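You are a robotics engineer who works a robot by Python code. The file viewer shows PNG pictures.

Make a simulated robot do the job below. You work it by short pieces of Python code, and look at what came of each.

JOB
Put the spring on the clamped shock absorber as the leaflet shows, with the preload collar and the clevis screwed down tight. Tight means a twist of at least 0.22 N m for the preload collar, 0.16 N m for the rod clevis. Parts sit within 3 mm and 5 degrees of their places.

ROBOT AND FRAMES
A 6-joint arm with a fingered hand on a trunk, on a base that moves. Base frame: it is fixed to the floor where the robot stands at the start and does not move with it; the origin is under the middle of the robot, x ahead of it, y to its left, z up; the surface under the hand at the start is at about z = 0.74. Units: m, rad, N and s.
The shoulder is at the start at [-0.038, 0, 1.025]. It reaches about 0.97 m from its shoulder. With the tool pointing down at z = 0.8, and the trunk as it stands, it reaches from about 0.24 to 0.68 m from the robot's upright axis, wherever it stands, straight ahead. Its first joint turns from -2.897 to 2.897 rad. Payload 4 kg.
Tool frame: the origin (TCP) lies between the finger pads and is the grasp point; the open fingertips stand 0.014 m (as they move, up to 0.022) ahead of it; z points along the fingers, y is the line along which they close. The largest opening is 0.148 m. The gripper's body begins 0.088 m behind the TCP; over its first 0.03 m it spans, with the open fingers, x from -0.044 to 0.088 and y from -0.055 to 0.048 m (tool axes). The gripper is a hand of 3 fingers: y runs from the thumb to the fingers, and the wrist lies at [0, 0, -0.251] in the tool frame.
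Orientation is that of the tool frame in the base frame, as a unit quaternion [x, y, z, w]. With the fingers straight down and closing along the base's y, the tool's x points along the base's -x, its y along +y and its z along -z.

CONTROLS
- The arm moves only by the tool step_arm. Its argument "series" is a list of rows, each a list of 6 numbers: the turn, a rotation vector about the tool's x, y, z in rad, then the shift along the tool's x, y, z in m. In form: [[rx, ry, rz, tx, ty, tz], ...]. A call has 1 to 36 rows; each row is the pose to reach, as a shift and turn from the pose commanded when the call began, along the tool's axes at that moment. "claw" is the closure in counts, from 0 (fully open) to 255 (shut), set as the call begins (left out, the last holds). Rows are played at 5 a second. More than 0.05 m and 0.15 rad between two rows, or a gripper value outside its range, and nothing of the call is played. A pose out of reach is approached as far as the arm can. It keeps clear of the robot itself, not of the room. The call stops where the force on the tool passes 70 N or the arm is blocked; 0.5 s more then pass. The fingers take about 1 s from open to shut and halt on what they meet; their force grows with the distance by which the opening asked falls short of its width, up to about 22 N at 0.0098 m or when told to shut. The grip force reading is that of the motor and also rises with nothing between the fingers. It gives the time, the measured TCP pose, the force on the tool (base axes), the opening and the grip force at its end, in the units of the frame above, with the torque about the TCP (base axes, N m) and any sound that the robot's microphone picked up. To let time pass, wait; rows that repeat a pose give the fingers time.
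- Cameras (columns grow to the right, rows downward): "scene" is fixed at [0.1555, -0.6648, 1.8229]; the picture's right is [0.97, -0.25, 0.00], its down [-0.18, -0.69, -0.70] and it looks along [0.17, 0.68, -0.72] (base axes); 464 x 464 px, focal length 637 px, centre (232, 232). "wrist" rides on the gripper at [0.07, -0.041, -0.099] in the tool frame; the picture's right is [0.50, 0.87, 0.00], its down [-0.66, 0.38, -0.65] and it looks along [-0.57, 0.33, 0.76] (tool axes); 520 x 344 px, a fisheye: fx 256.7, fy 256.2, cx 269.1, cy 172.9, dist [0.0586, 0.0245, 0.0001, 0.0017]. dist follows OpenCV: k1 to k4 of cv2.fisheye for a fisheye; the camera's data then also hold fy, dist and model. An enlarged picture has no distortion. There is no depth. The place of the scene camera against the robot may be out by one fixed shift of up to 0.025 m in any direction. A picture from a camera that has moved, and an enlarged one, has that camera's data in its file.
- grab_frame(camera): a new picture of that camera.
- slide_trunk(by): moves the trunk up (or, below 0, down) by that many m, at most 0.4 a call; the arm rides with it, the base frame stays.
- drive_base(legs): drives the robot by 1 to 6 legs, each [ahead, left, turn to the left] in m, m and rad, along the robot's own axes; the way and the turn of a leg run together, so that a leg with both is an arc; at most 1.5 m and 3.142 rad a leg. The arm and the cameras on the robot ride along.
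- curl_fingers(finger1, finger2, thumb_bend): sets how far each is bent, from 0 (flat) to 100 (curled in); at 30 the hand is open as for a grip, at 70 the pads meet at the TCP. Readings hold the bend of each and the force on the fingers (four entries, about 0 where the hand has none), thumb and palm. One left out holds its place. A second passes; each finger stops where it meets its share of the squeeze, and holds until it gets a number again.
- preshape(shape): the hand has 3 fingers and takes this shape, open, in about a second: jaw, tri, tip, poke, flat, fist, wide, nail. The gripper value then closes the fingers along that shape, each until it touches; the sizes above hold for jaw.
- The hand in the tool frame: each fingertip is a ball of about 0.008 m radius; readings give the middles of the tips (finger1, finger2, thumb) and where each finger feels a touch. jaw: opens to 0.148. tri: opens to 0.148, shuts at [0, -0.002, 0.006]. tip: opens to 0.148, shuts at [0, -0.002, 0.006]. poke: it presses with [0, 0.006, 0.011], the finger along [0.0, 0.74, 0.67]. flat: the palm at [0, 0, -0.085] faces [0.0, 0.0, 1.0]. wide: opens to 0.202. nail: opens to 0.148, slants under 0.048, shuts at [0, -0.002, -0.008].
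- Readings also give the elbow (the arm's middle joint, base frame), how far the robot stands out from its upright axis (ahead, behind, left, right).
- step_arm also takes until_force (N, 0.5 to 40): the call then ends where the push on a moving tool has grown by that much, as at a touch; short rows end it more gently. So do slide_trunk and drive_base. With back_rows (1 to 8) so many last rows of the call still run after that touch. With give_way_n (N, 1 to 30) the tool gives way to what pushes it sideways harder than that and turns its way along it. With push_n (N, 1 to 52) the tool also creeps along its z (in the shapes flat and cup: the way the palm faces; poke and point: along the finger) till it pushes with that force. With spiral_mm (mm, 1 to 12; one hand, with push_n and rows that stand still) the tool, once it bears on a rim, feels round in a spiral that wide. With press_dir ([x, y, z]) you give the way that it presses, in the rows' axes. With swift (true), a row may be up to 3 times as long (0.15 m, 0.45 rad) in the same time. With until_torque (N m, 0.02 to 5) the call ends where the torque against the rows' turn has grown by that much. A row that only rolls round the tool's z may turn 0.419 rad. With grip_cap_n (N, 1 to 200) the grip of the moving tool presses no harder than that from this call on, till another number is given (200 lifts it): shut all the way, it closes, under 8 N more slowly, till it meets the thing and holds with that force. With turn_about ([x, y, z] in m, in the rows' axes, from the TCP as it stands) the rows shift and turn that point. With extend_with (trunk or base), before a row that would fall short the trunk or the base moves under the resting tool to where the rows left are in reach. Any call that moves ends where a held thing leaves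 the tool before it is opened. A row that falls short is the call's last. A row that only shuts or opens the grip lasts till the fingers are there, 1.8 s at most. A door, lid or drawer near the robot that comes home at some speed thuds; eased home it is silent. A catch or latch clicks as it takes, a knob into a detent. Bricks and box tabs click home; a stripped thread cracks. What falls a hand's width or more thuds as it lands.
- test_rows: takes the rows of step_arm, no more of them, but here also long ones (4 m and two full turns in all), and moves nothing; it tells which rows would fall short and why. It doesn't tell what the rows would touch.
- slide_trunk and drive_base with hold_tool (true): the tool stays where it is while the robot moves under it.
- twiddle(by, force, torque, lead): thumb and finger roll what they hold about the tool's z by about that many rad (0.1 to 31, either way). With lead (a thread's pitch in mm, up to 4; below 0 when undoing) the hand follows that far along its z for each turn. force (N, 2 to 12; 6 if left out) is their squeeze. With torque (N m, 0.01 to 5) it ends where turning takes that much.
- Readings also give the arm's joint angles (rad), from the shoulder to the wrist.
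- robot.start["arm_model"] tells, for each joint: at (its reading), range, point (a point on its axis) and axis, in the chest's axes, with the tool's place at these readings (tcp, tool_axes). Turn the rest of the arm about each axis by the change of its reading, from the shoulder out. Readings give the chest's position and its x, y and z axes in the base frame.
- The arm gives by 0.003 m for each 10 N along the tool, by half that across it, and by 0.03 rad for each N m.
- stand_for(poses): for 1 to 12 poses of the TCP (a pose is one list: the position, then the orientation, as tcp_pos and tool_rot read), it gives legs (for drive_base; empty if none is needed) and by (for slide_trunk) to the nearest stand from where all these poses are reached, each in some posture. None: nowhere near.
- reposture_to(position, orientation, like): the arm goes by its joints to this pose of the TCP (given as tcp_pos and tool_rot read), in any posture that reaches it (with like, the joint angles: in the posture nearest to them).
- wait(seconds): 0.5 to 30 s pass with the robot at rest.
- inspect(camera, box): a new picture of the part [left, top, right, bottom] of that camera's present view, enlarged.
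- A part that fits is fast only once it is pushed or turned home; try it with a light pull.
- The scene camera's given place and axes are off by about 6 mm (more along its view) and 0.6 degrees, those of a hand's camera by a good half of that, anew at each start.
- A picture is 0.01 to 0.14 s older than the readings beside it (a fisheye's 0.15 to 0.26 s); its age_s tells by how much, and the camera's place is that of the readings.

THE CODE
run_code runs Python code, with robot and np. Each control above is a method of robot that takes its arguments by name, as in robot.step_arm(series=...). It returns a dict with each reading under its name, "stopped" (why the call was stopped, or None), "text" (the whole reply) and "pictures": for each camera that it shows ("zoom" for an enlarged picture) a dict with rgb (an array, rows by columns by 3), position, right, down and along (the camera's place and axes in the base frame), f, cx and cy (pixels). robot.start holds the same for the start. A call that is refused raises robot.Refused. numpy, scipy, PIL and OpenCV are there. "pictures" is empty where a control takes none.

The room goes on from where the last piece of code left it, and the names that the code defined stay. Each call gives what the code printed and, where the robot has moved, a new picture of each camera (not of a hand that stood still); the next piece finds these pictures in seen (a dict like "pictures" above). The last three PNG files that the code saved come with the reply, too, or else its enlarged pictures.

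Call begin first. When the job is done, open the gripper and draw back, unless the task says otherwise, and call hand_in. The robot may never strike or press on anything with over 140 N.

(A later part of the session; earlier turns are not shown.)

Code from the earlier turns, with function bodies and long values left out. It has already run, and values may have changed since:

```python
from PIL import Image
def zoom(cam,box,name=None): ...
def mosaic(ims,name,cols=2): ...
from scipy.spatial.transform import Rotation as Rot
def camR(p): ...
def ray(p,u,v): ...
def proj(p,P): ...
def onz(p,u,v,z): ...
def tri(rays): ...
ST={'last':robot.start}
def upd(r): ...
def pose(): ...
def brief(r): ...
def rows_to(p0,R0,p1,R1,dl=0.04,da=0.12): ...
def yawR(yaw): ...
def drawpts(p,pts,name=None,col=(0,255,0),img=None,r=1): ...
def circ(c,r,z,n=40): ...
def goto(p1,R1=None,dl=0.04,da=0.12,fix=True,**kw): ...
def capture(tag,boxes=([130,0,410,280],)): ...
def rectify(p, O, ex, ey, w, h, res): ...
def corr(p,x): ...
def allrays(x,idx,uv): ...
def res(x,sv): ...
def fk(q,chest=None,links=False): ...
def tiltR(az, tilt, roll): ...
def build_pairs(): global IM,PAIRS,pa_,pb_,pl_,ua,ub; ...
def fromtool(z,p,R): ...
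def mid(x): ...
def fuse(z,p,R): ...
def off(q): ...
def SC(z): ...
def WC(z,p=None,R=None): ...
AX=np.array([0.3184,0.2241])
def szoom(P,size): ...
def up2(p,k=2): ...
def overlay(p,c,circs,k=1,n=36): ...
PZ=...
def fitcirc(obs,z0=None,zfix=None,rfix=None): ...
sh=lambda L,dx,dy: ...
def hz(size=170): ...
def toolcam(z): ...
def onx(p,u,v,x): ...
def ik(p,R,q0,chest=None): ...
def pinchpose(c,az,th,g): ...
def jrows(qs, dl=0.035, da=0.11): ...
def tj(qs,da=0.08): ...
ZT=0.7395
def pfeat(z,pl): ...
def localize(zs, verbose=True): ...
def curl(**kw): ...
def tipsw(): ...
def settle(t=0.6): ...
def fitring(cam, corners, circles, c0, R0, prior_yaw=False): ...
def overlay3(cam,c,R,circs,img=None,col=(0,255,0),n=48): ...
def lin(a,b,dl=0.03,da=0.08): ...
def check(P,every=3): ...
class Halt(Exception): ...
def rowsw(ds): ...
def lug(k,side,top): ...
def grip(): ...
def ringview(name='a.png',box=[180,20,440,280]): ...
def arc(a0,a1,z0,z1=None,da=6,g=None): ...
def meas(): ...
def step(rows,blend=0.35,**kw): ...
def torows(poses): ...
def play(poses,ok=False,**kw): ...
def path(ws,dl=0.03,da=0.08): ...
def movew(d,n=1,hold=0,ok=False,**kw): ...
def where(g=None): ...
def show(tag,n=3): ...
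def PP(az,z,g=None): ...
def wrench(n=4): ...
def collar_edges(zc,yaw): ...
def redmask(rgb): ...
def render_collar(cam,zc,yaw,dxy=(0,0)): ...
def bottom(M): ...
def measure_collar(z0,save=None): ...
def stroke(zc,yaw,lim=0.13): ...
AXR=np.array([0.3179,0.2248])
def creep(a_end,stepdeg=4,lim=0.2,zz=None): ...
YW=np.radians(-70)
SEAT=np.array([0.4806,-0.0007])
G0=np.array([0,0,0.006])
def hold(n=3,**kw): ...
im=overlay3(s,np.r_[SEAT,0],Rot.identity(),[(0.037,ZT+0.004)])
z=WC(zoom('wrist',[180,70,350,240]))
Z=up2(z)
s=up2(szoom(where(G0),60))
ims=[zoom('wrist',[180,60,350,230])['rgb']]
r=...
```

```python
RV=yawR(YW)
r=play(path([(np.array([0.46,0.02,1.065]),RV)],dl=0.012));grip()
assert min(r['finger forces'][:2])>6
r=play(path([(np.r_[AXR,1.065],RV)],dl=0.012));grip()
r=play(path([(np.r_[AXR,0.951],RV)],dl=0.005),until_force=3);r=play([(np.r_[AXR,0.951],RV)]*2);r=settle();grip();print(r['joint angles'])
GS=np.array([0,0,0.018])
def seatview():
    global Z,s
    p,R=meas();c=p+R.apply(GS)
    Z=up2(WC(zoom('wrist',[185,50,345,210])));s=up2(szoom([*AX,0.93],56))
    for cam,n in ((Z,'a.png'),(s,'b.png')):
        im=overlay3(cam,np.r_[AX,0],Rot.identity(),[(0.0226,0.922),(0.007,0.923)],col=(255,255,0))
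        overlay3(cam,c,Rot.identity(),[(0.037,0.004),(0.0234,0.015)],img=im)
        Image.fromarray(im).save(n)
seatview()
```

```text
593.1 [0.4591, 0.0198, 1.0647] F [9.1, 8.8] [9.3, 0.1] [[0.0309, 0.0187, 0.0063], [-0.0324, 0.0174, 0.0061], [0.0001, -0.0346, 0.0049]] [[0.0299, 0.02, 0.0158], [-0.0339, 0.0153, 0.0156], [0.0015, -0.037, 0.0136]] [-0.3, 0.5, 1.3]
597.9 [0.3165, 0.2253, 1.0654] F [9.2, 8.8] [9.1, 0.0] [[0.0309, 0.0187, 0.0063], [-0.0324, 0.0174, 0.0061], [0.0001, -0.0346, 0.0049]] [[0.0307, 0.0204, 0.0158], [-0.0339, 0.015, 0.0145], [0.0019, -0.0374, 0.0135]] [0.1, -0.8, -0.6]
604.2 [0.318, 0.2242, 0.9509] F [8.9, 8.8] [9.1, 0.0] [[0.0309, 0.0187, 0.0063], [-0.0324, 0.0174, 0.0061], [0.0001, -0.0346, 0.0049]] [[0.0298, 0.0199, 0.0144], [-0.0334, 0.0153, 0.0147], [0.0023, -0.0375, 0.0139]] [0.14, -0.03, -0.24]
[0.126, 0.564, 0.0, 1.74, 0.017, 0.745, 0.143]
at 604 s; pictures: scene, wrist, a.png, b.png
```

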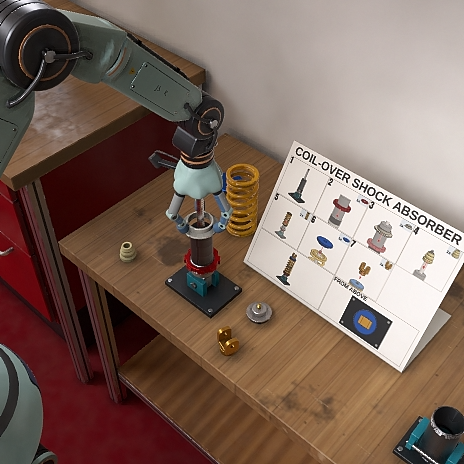

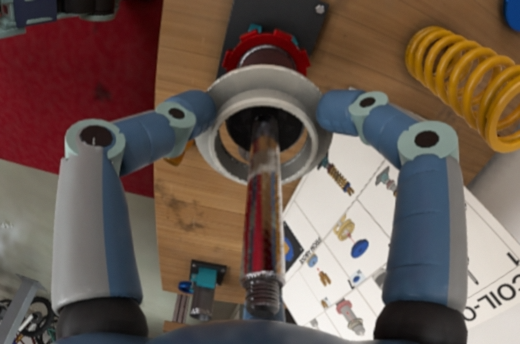

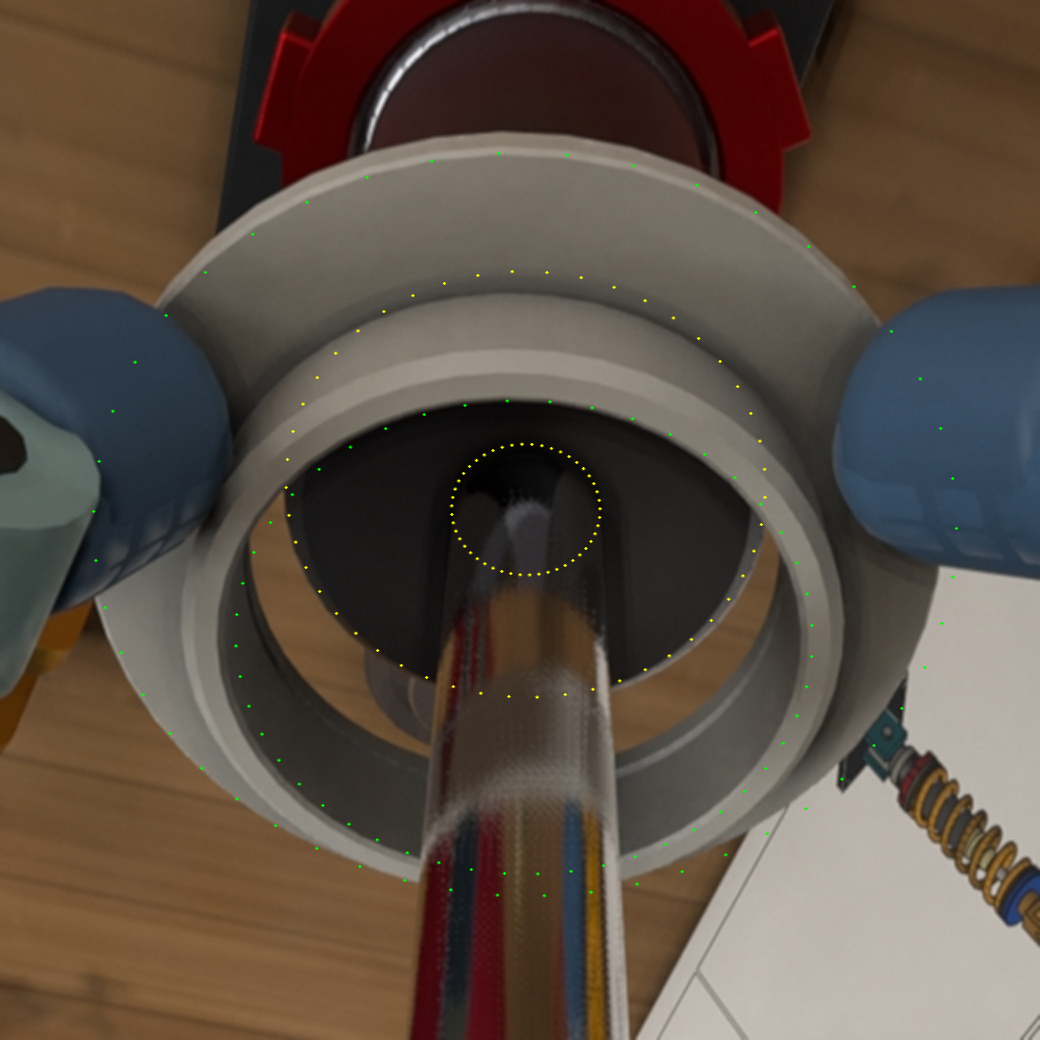

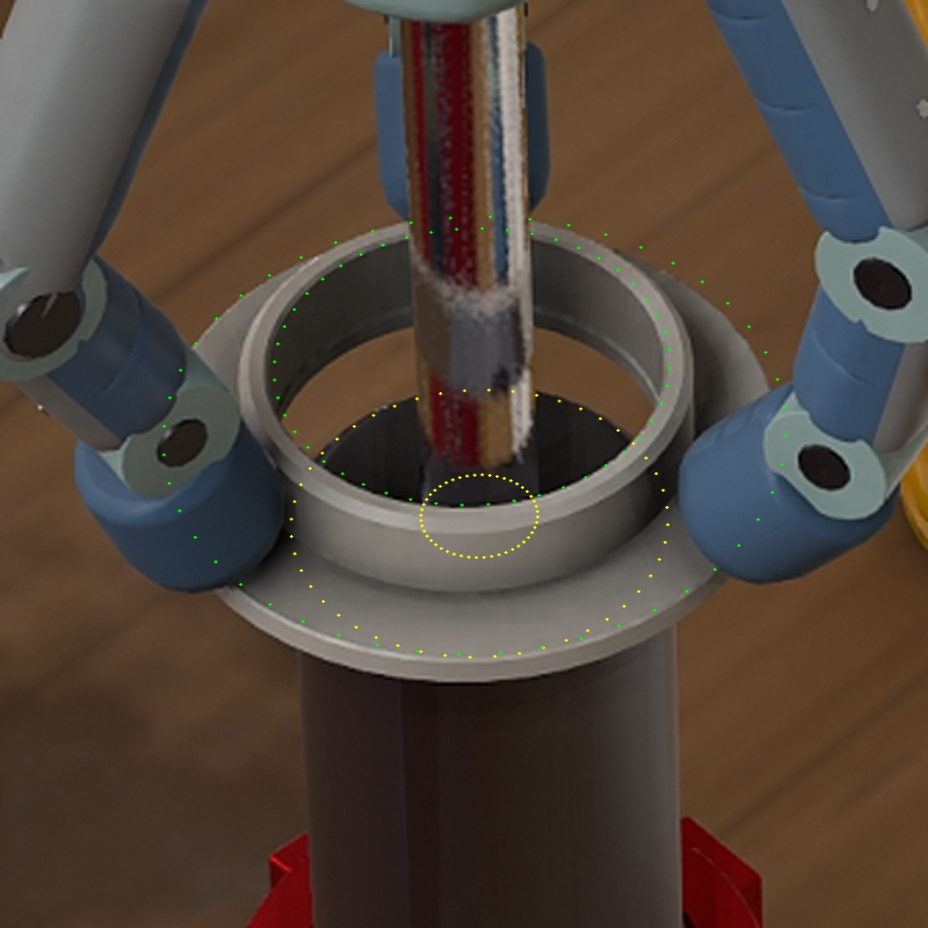

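```python
def nudge(d,n=2,**kw):
    # exact relative shift of the commanded pose, in base axes
    p,R=ST['cmd'];t=R.inv().apply(np.array(d,float))
    rows=[list(map(float,np.r_[0,0,0,t*(i+1)/n])) for i in range(n)]
    r=step(rows+[rows[-1]],**kw)
    if r['stopped']: print('STOP',r['stopped'])
    return r
r=nudge([0.0011,0.0002,-0.006],n=4,until_force=2);r=settle();grip()
seatview()
```

```text
606.2 [0.3179, 0.2252, 0.9452] F [9.0, 8.7] [9.3, 0.0] [[0.0309, 0.0187, 0.0063], [-0.0324, 0.0174, 0.0061], [0.0001, -0.0346, 0.0049]] [[0.0297, 0.0199, 0.0152], [-0.033, 0.0149, 0.0151], [0.0024, -0.037, 0.0141]] [-0.02, -0.07, -0.38]
at 606 s; pictures: scene, wrist, a.png, b.png
```

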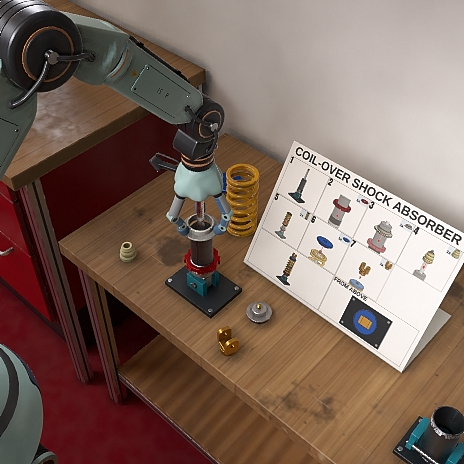

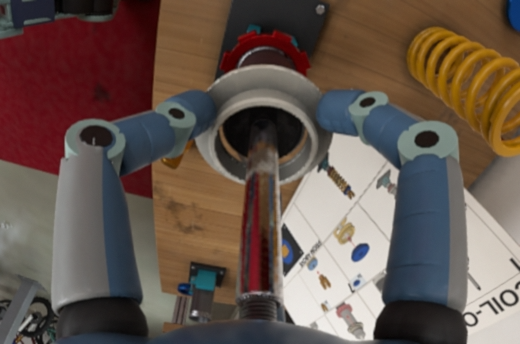

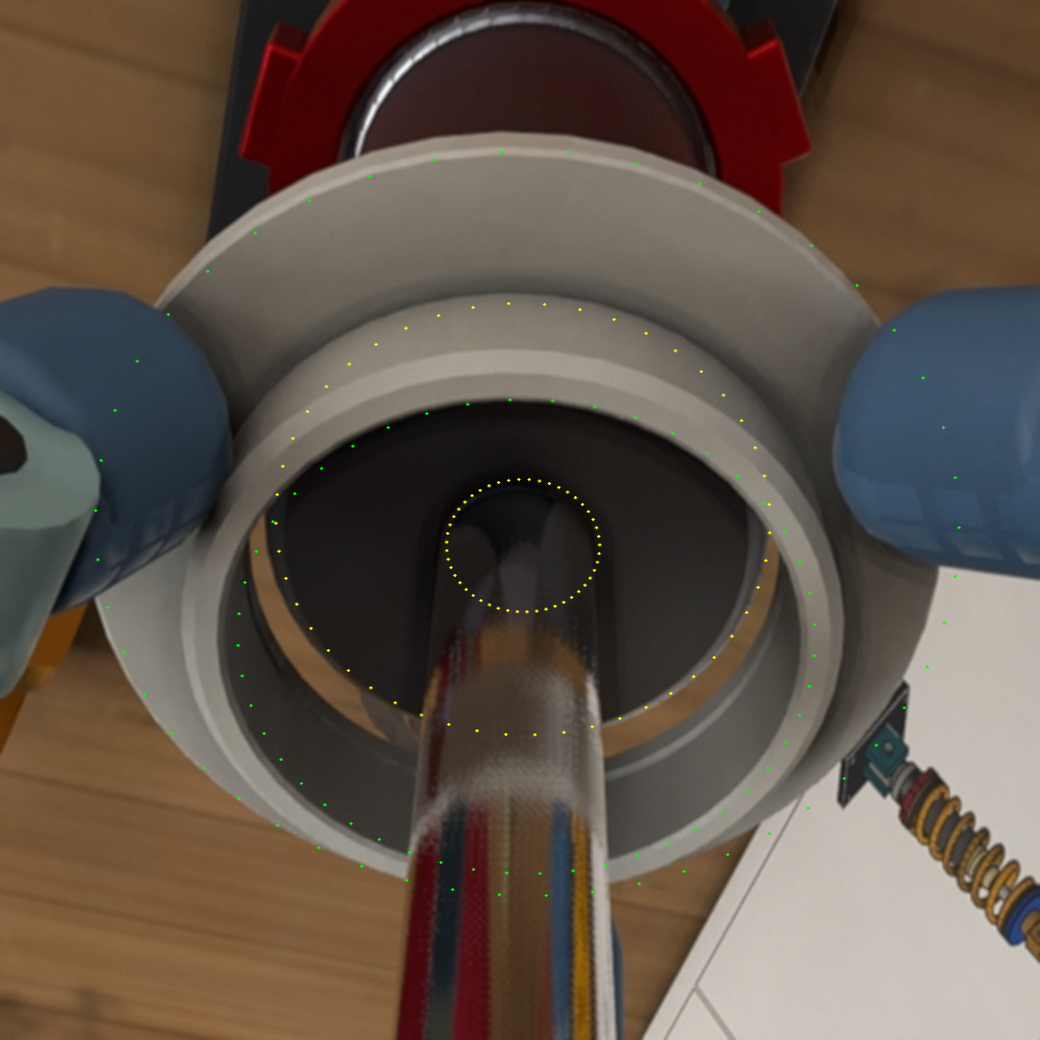

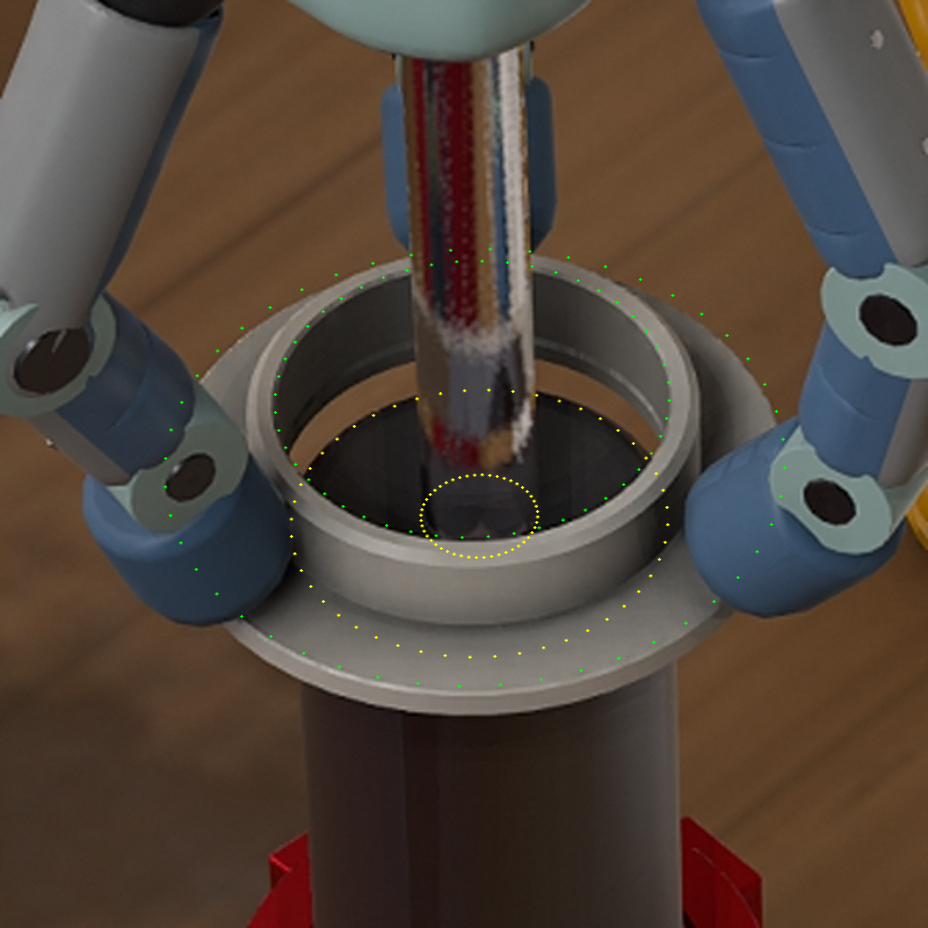

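```python
r=nudge([0.0002,-0.0001,-0.013],n=16,until_force=2);grip();print(r['finger forces'],r['ft_torque']);r=settle();grip()
seatview()
```

```text
STOP stopped in row 13: the force on the tool changed by as much as was asked; the commanded pose now lies on the row's line, as far along as the tool got
609.2 [0.3192, 0.2243, 0.9377] F [9.0, 8.7] [9.1, 1.3] [[0.0309, 0.0187, 0.0063], [-0.0324, 0.0174, 0.0061], [0.0, -0.0341, 0.0063]] [[0.0292, 0.0198, 0.0151], [-0.0341, 0.0148, 0.015], [0.0019, -0.0369, 0.0137]] [-1.1, 0.2, 1.6]
[9.0, 8.7, 0.0, 0.0, 9.1, 1.3] [0.01, 0.01, -0.04]
609.9 [0.3191, 0.2261, 0.9378] F [9.0, 8.8] [9.2, 0.8] [[0.0309, 0.0187, 0.0063], [-0.0324, 0.0174, 0.0061], [0.0, -0.0341, 0.0063]] [[0.0304, 0.02, 0.0148], [-0.0338, 0.0156, 0.0152], [0.0014, -0.0365, 0.0144]] [-0.14, -0.26, 0.78]
at 610 s; pictures: scene, wrist, a.png, b.png
```

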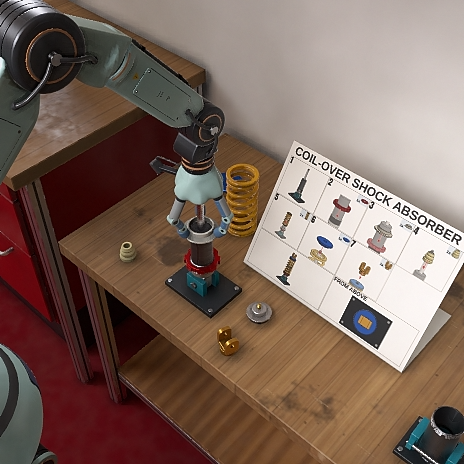

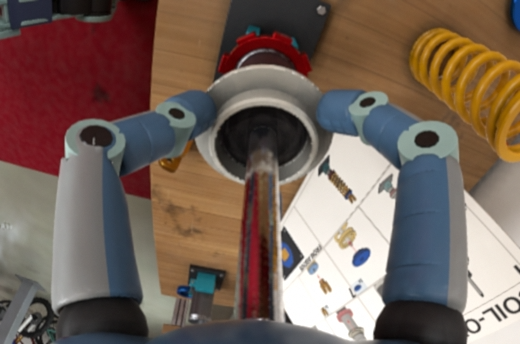

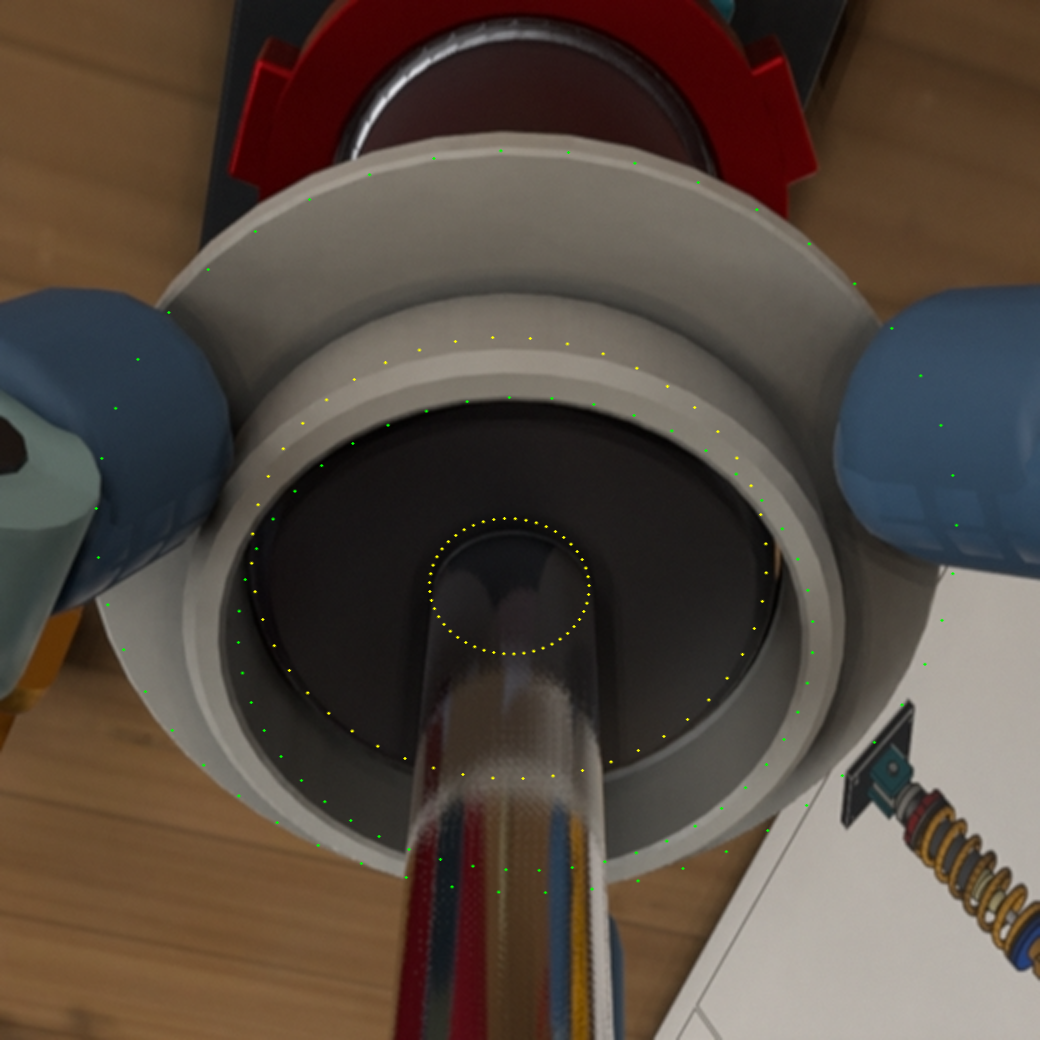

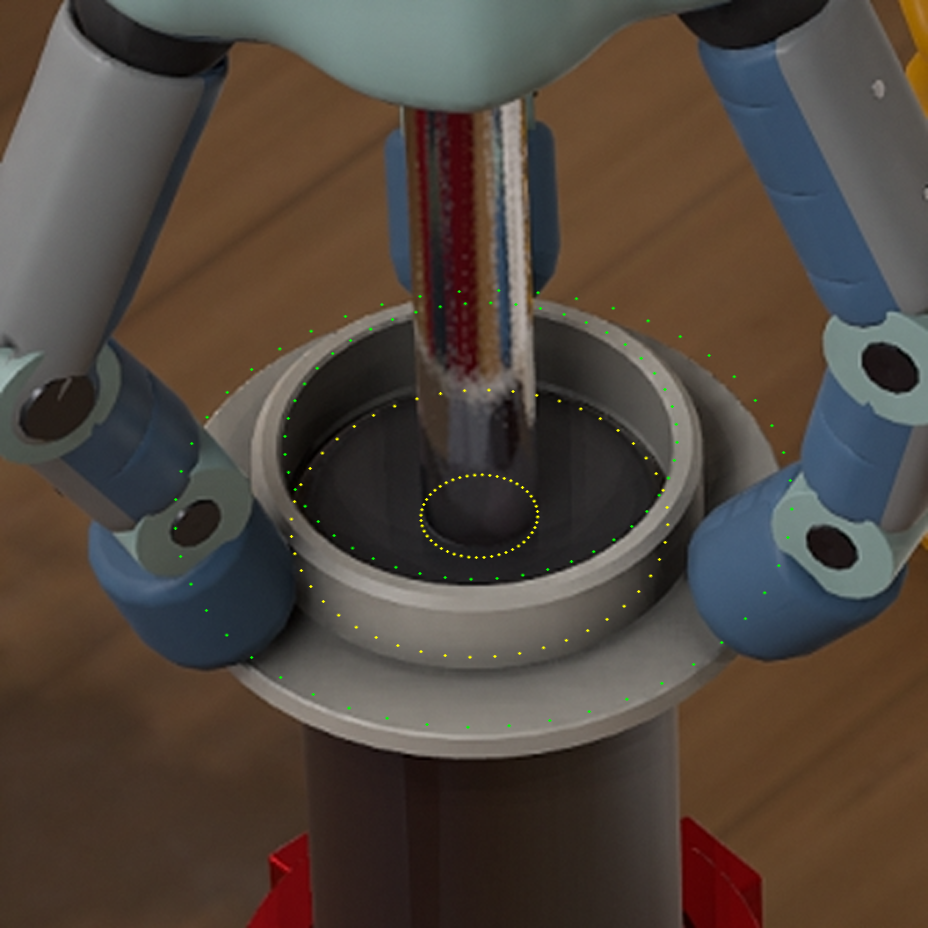

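```python
r=hold(6,claw=135);print(r['text'])
r=play(path([(np.r_[AXR,1.07],RV)],dl=0.02));r=settle()
s=up2(szoom([*AX,0.85],50));Image.fromarray(overlay3(s,np.r_[AX,0.8394],Rot.identity(),[(0.037,0),(0.037,0.004),(0.0234,0.015)])).save('a.png')
```

```text
time_s: 611.9
tcp_pos: [0.3191, 0.2262, 0.9379]
tool_rot: [0.574, 0.819, 0.0, 0.0]
ft_force: [-0.1, 0.2, 1.1]
mean force: [-0.03, -0.37, 0.87]
ft_torque: [0.03, -0.04, -0.01]
grip_width: 0.0705
grasp_force: 0.1
shape: jaw
bend: [51.0, 51.0, 51.0]
finger forces: [0.1, 0.0, 0.1, 0.0, 0.0, 0.7]
fingertips: [[0.037, 0.0211, 0.0061], [-0.0369, 0.0213, 0.0061], [0.0, -0.0433, 0.0057]]
joint angles: [0.126, 0.59, 0.0, 1.74, 0.017, 0.719, 0.143]
elbow: [0.0885, 0.1059, 1.4224]
joints allow a turn about the tool's z of: [2.793, -3.142]
trunk travel left (down, up): [-0.304, 0.013]
robot x, y, heading: [-0.1235, -0.0182, 0.629]
stands out: [0.566, 0.26, 0.334, 0.26]
chest position: [-0.1611, -0.0457, 1.1595]
chest axes: [[0.8042, 0.5872, -0.0923], [-0.5897, 0.8076, 0.0], [0.0746, 0.0544, 0.9957]]
at 614 s; pictures: scene, wrist, a.png
```

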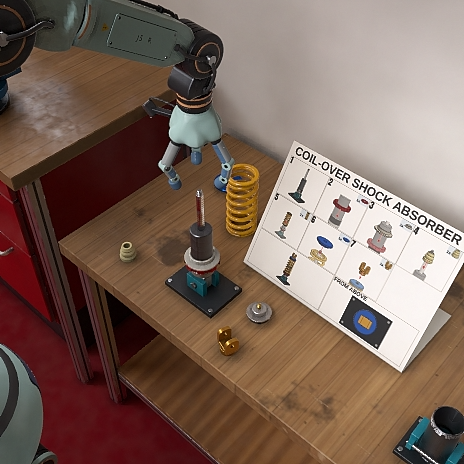

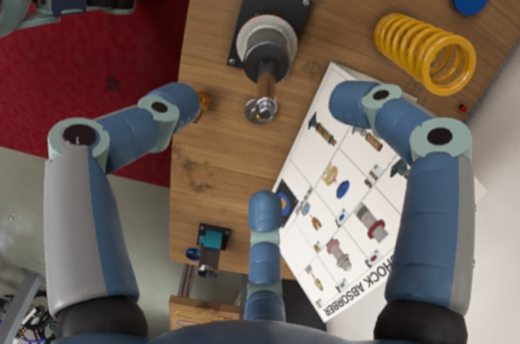

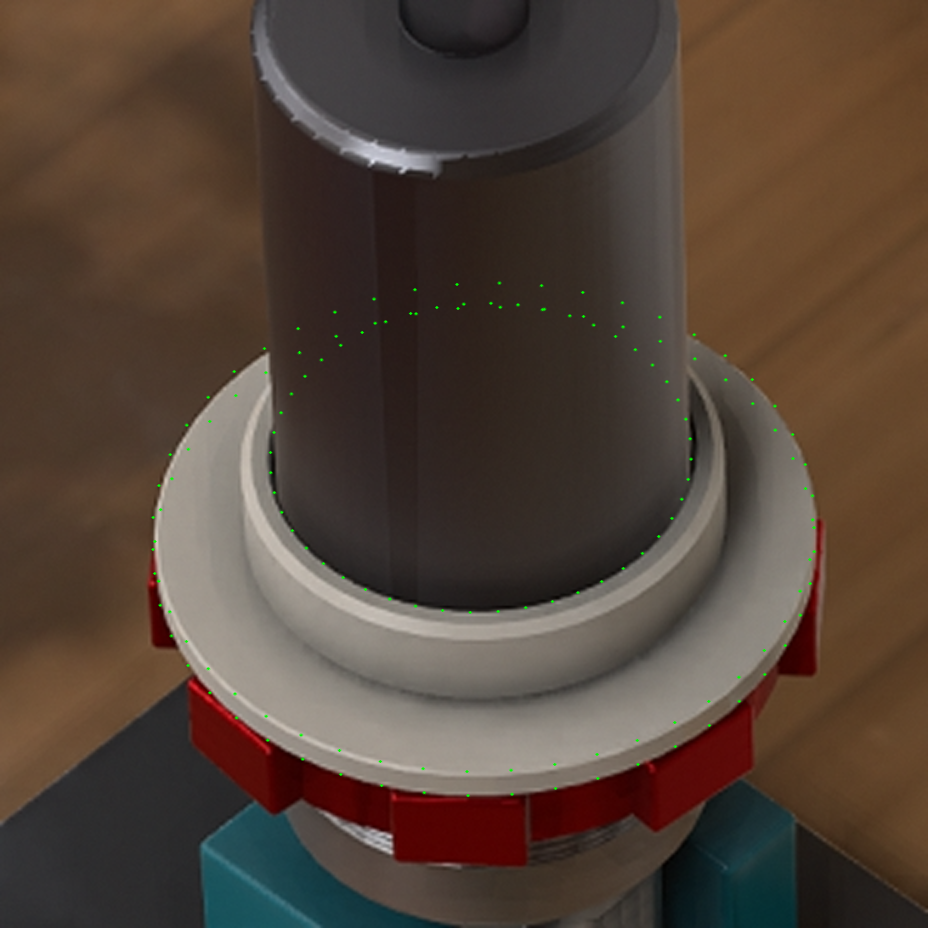

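```python
BUMP=np.array([0.1717,0.357])
P=path([(np.r_[BUMP,1.07],RV),(np.r_[BUMP,0.80],RV)],dl=0.025);check(P,4)
print(robot.test_rows(series=torows(P))['text'])
r=play(P,claw=150);r=play([(np.r_[BUMP,0.80],RV)]*2);r=settle();grip()
prof=[(0.019,0.0005),(0.019,0.007),(0.0165,0.015),(0.0165,0.019),(0.0135,0.028),(0.0117,0.0355),(0.0074,0.0355)]
Z=up2(WC(zoom('wrist',[205,50,325,170])));s=up2(PZ['bump'])
Image.fromarray(overlay3(Z,np.r_[BUMP,ZT],Rot.identity(),prof)).save('a.png')
Image.fromarray(overlay3(s,np.r_[BUMP,ZT],Rot.identity(),prof)).save('b.png')
```

```text
0 [0.299 0.242 1.069] [0.08 0.37 1.68 0.01 1.   0.2 ] 0.0 arm-rod 0.187
4 [0.226 0.308 1.07 ] [-0.12  0.33  1.75 -0.01  0.97  0.41] 0.0 arm-rod 0.223
8 [0.172 0.357 1.045] [-0.27  0.36  1.78 -0.03  0.91  0.57] 0.0 arm-rod 0.255
12 [0.172 0.357 0.947] [-0.27  0.52  1.85 -0.04  0.68  0.58] 0.0 arm-rod 0.208
16 [0.172 0.357 0.849] [-0.26  0.72  1.84 -0.05  0.49  0.59] 0.0 arm-rod 0.198
18 [0.172 0.357 0.8  ] [-0.26  0.83  1.81 -0.06  0.41  0.6 ] 0.0 arm-rod 0.198
every row is in reach
fingertips at the last pose, as now bent (base frame): [[0.177, 0.399, 0.794], [0.203, 0.33, 0.794], [0.13, 0.342, 0.794]]
619.6 [0.1719, 0.357, 0.801] F [0.0, 0.0] [0.1, 0.0] [[0.0332, 0.0193, 0.0062], [-0.0321, 0.0193, 0.0053], [-0.0002, -0.0389, 0.0066]] None [-0.29, 0.17, -0.36]
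at 620 s; pictures: scene, wrist, a.png, b.png
```

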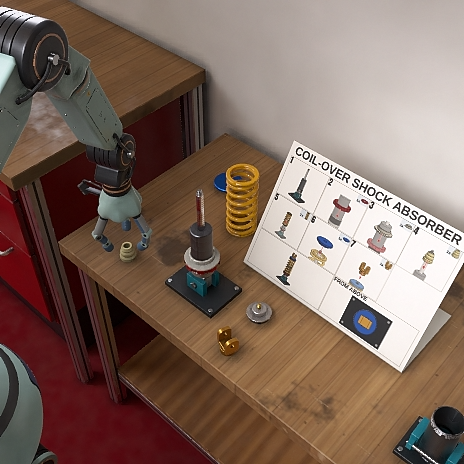

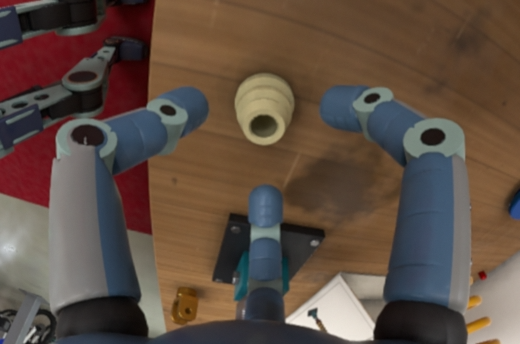

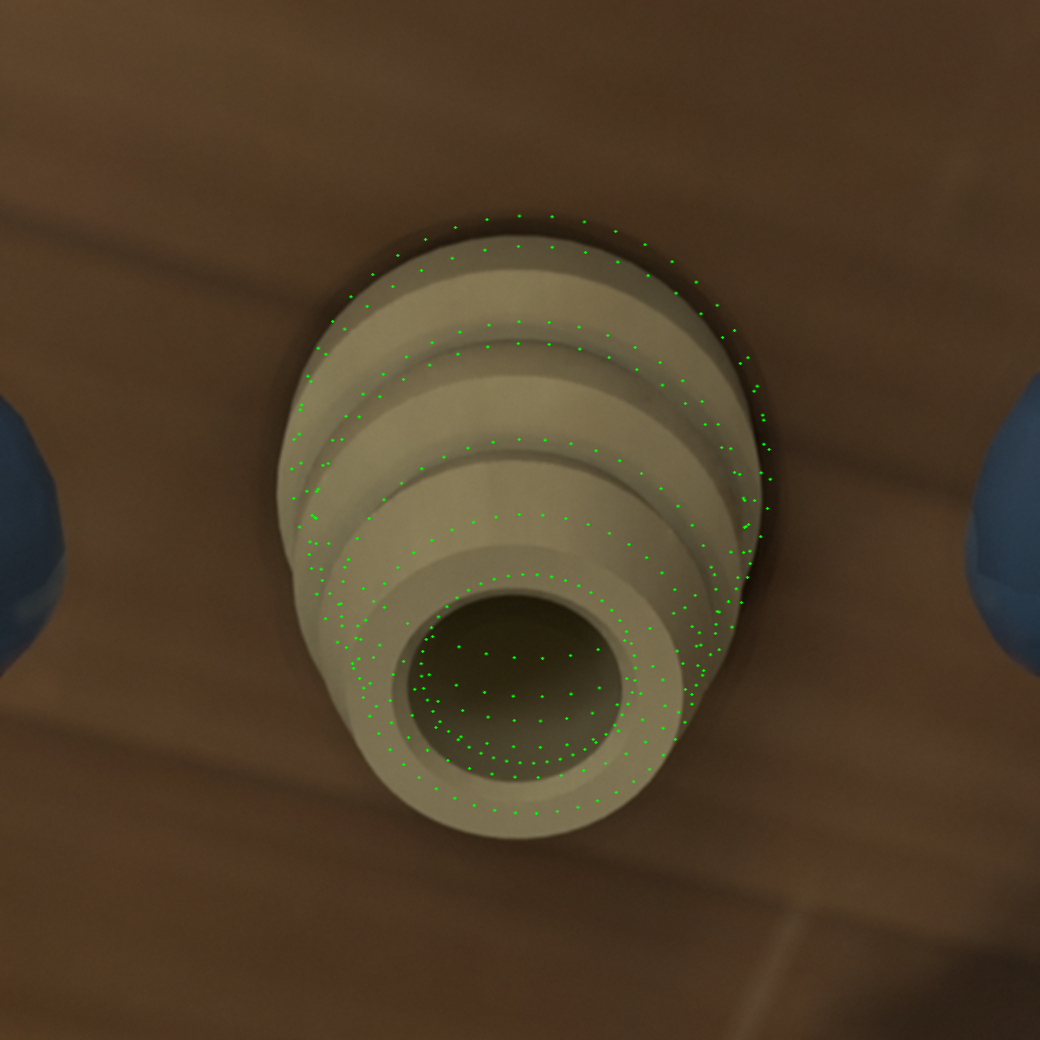

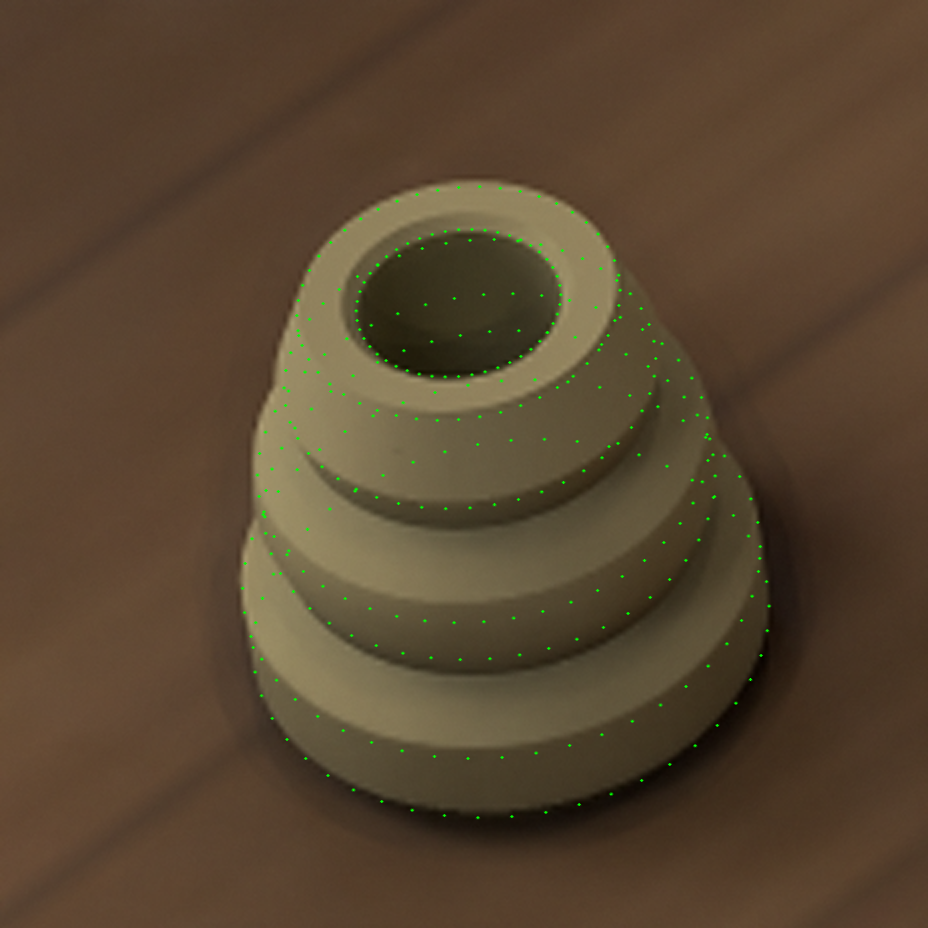

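```python
B2=BUMP+[0.0004,-0.0012]
r=play(path([(np.r_[B2,ZT+0.0195+0.006],RV)],dl=0.005),until_force=3,claw=165);r=hold(2);print(where(G0),r['grip_width'])
r=hold(9,claw=255,grip_cap_n=8);r=settle();grip();print(r['grip_width'],r['grasp_force'])
r=movew([0,0,0.012],n=6);r=settle();grip()
Z=up2(WC(zoom('wrist',[205,100,325,220])));s=up2(szoom(where(G0),50))
p,R=meas();GB=np.array([0,0,0.0255]);c=p+R.apply(GB)
prof=[(0.019,0.0005),(0.019,0.008),(0.0165,0.021),(0.0117,0.036),(0.0074,0.0355)]
Image.fromarray(overlay3(Z,c,Rot.identity(),prof)).save('a.png');Image.fromarray(overlay3(s,c,Rot.identity(),prof)).save('b.png')
```

```text
[0.1707 0.3561 0.7578] 0.0528
625.3 [0.1703, 0.3566, 0.7644] F [4.2, 5.4] [5.1, 0.0] [[0.0198, 0.012, 0.0055], [-0.0207, 0.013, 0.0062], [-0.0008, -0.0238, 0.0064]] [[0.0158, 0.0081, 0.0067], [-0.0162, 0.0073, 0.007], [-0.0006, -0.0187, 0.007]] [-0.23, 0.07, -0.04]
0.031 5.3
627.4 [0.1706, 0.3558, 0.7747] F [4.3, 5.3] [5.2, 0.0] [[0.0198, 0.012, 0.0055], [-0.0207, 0.013, 0.0062], [-0.0008, -0.0238, 0.0064]] [[0.0155, 0.009, 0.0063], [-0.0161, 0.008, 0.0071], [-0.0009, -0.0175, 0.0075]] [-0.15, -0.14, -0.03]
at 627 s; pictures: scene, wrist, a.png, b.png
```

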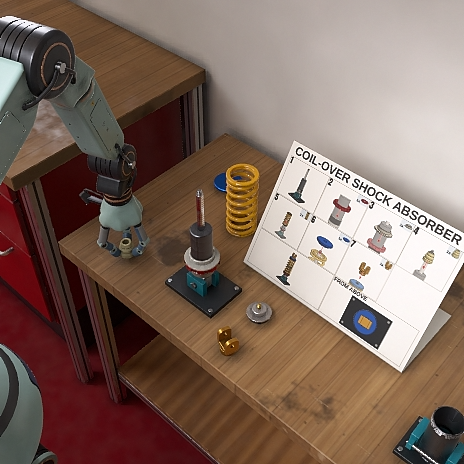

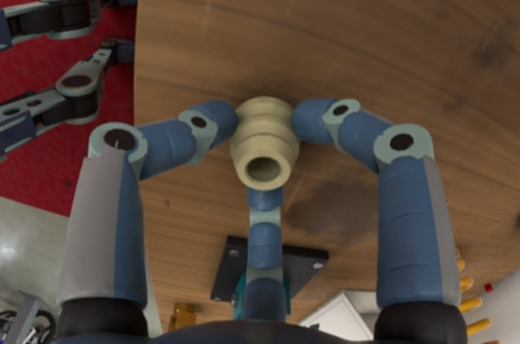

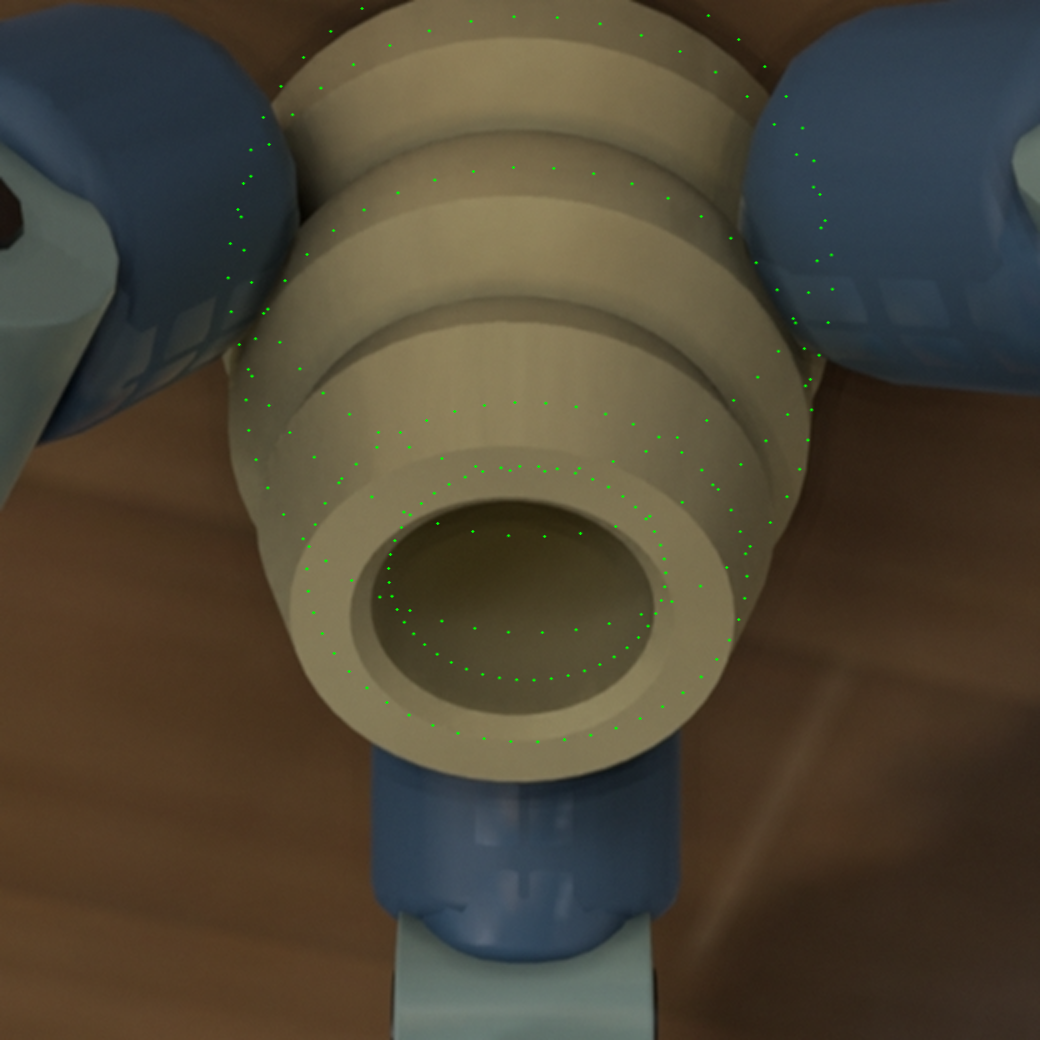

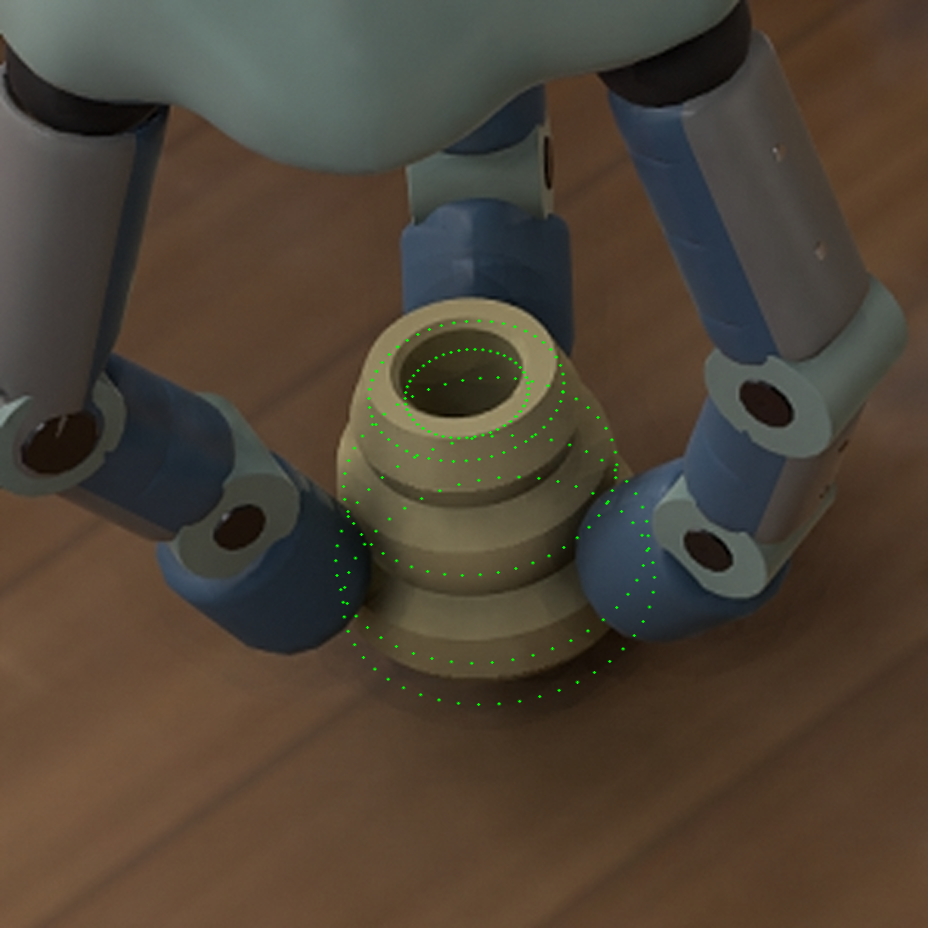

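```python
r=hold(5,claw=255,grip_cap_n=11);r=settle();grip()
GB=np.array([0,0,0.0225]);AXV=np.array([0.3189,0.2252])
r=play(path([(np.r_[B2+[0.02,0],1.07],RV),(np.r_[AXV,1.07],RV)],dl=0.014));grip()
r=play(path([(np.r_[AXV,1.051],RV)],dl=0.004),until_force=2.5);r=hold(2);r=settle();grip()
def view2(g,prof,zc,wbox,ssize,rodprof=[(0.004,1.0235),(0.007,1.015)]):
    global Z,s
    p,R=meas();c=p+R.apply(g)
    Z=up2(WC(zoom('wrist',wbox)));s=up2(szoom([*AX,zc],ssize))
    for cam,n in ((Z,'a.png'),(s,'b.png')):
        im=overlay3(cam,np.r_[AX,0],Rot.identity(),rodprof,col=(255,255,0),n=24)
        overlay3(cam,c,Rot.identity(),prof,img=im,n=24)
        Image.fromarray(im).save(n)
bprof=[(0.019,0.0005),(0.0117,0.036),(0.0074,0.0355)]
view2(GB,bprof,1.03,[185,40,345,200],56)
```

```text
629.1 [0.1706, 0.3558, 0.7746] F [5.8, 7.0] [7.4, 0.0] [[0.0196, 0.0111, 0.006], [-0.0201, 0.0107, 0.0062], [-0.0008, -0.0238, 0.0064]] [[0.015, 0.0081, 0.0072], [-0.0156, 0.0074, 0.0066], [-0.0003, -0.0179, 0.0074]] [0.14, -0.09, -0.13]
636.8 [0.3196, 0.2262, 1.0684] F [5.6, 7.6] [7.7, 0.0] [[0.0196, 0.0111, 0.006], [-0.0201, 0.0107, 0.0062], [-0.0008, -0.0238, 0.0064]] [[0.0153, 0.0078, 0.0067], [-0.0151, 0.0079, 0.0066], [-0.0013, -0.018, 0.0073]] [0.3, -0.1, -0.1]
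639.2 [0.3194, 0.2242, 1.0527] F [5.5, 7.6] [7.6, 0.1] [[0.0196, 0.0111, 0.006], [-0.0201, 0.0107, 0.0062], [-0.0008, -0.0238, 0.0064]] [[0.0149, 0.0093, 0.0069], [-0.0149, 0.0079, 0.0073], [-0.0017, -0.0182, 0.007]] [-0.24, 0.08, -0.14]
at 639 s; pictures: scene, wrist, a.png, b.png
```

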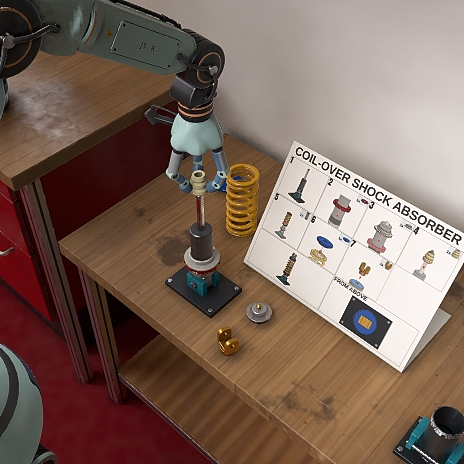

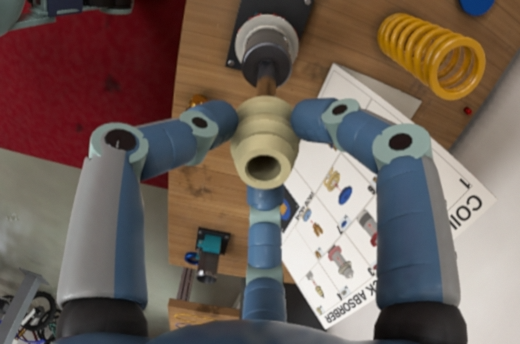

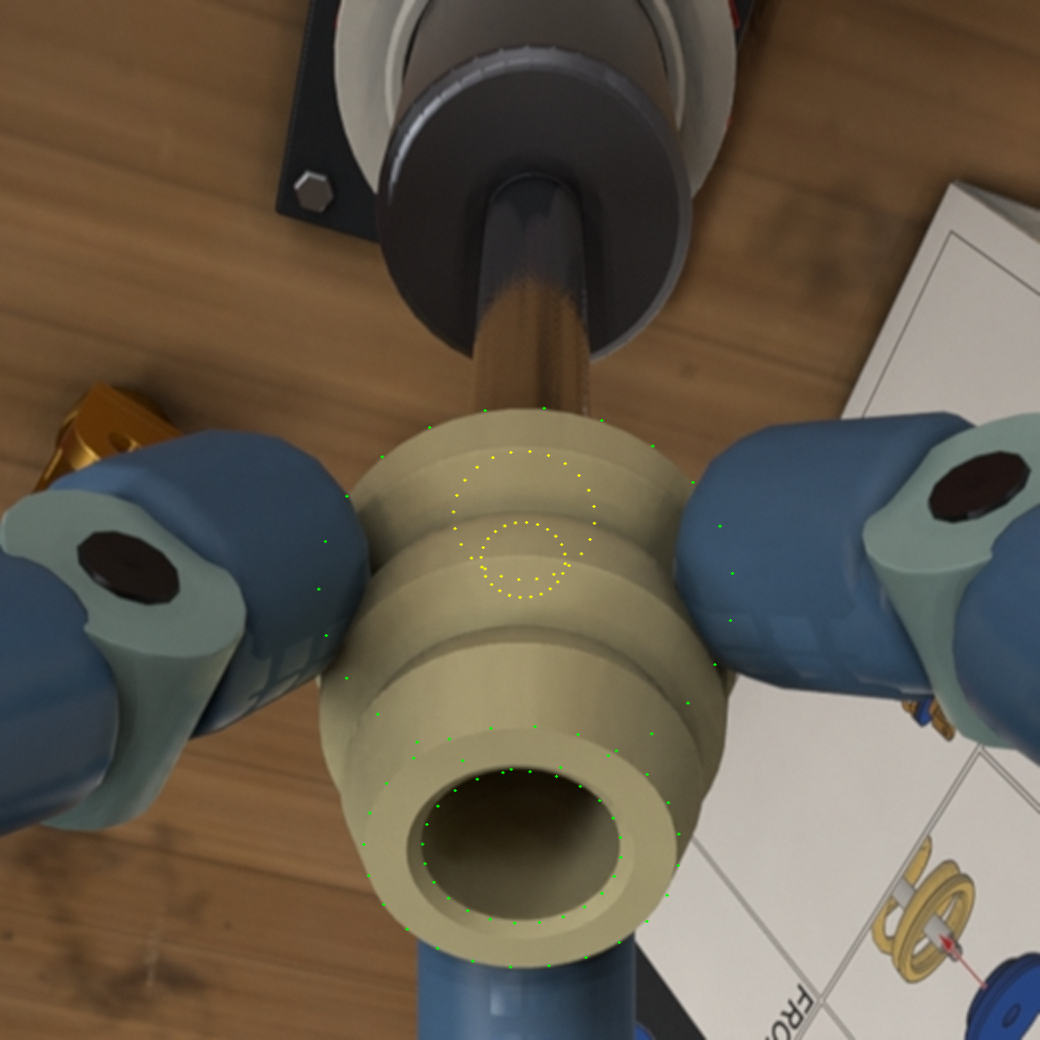

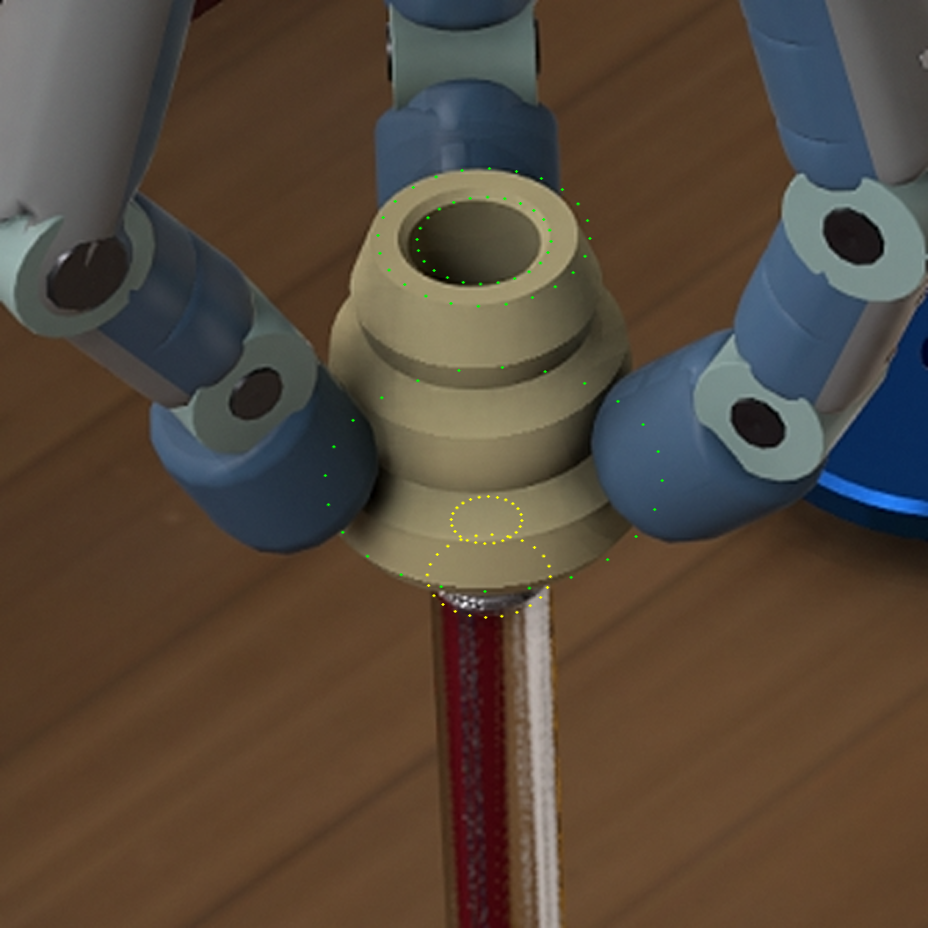

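```python
r=nudge([0.0003,0.0003,-0.003],n=2)
r=nudge([0,0,-0.03],n=20,until_force=3);grip()
if not r['stopped']:
    r=nudge([0,0,-0.062],n=20,until_force=3);r=settle();grip()
view2(GB,bprof,where(GB)[2]+0.01,[185,40,345,200],56,rodprof=[(0.0226,0.923)])
```

```text
STOP stopped in row 9: the force on the tool changed by as much as was asked; the commanded pose now lies on the row's line, as far along as the tool got
642.2 [0.3196, 0.2252, 1.0406] F [6.2, 9.9] [9.8, 0.0] [[0.0196, 0.0111, 0.006], [-0.0201, 0.0107, 0.0062], [-0.0008, -0.0238, 0.0064]] [[0.0152, 0.0086, 0.0065], [-0.0163, 0.0076, 0.007], [-0.0014, -0.0181, 0.0072]] [0.7, 0.0, 1.2]
at 642 s; pictures: scene, wrist, a.png, b.png
```

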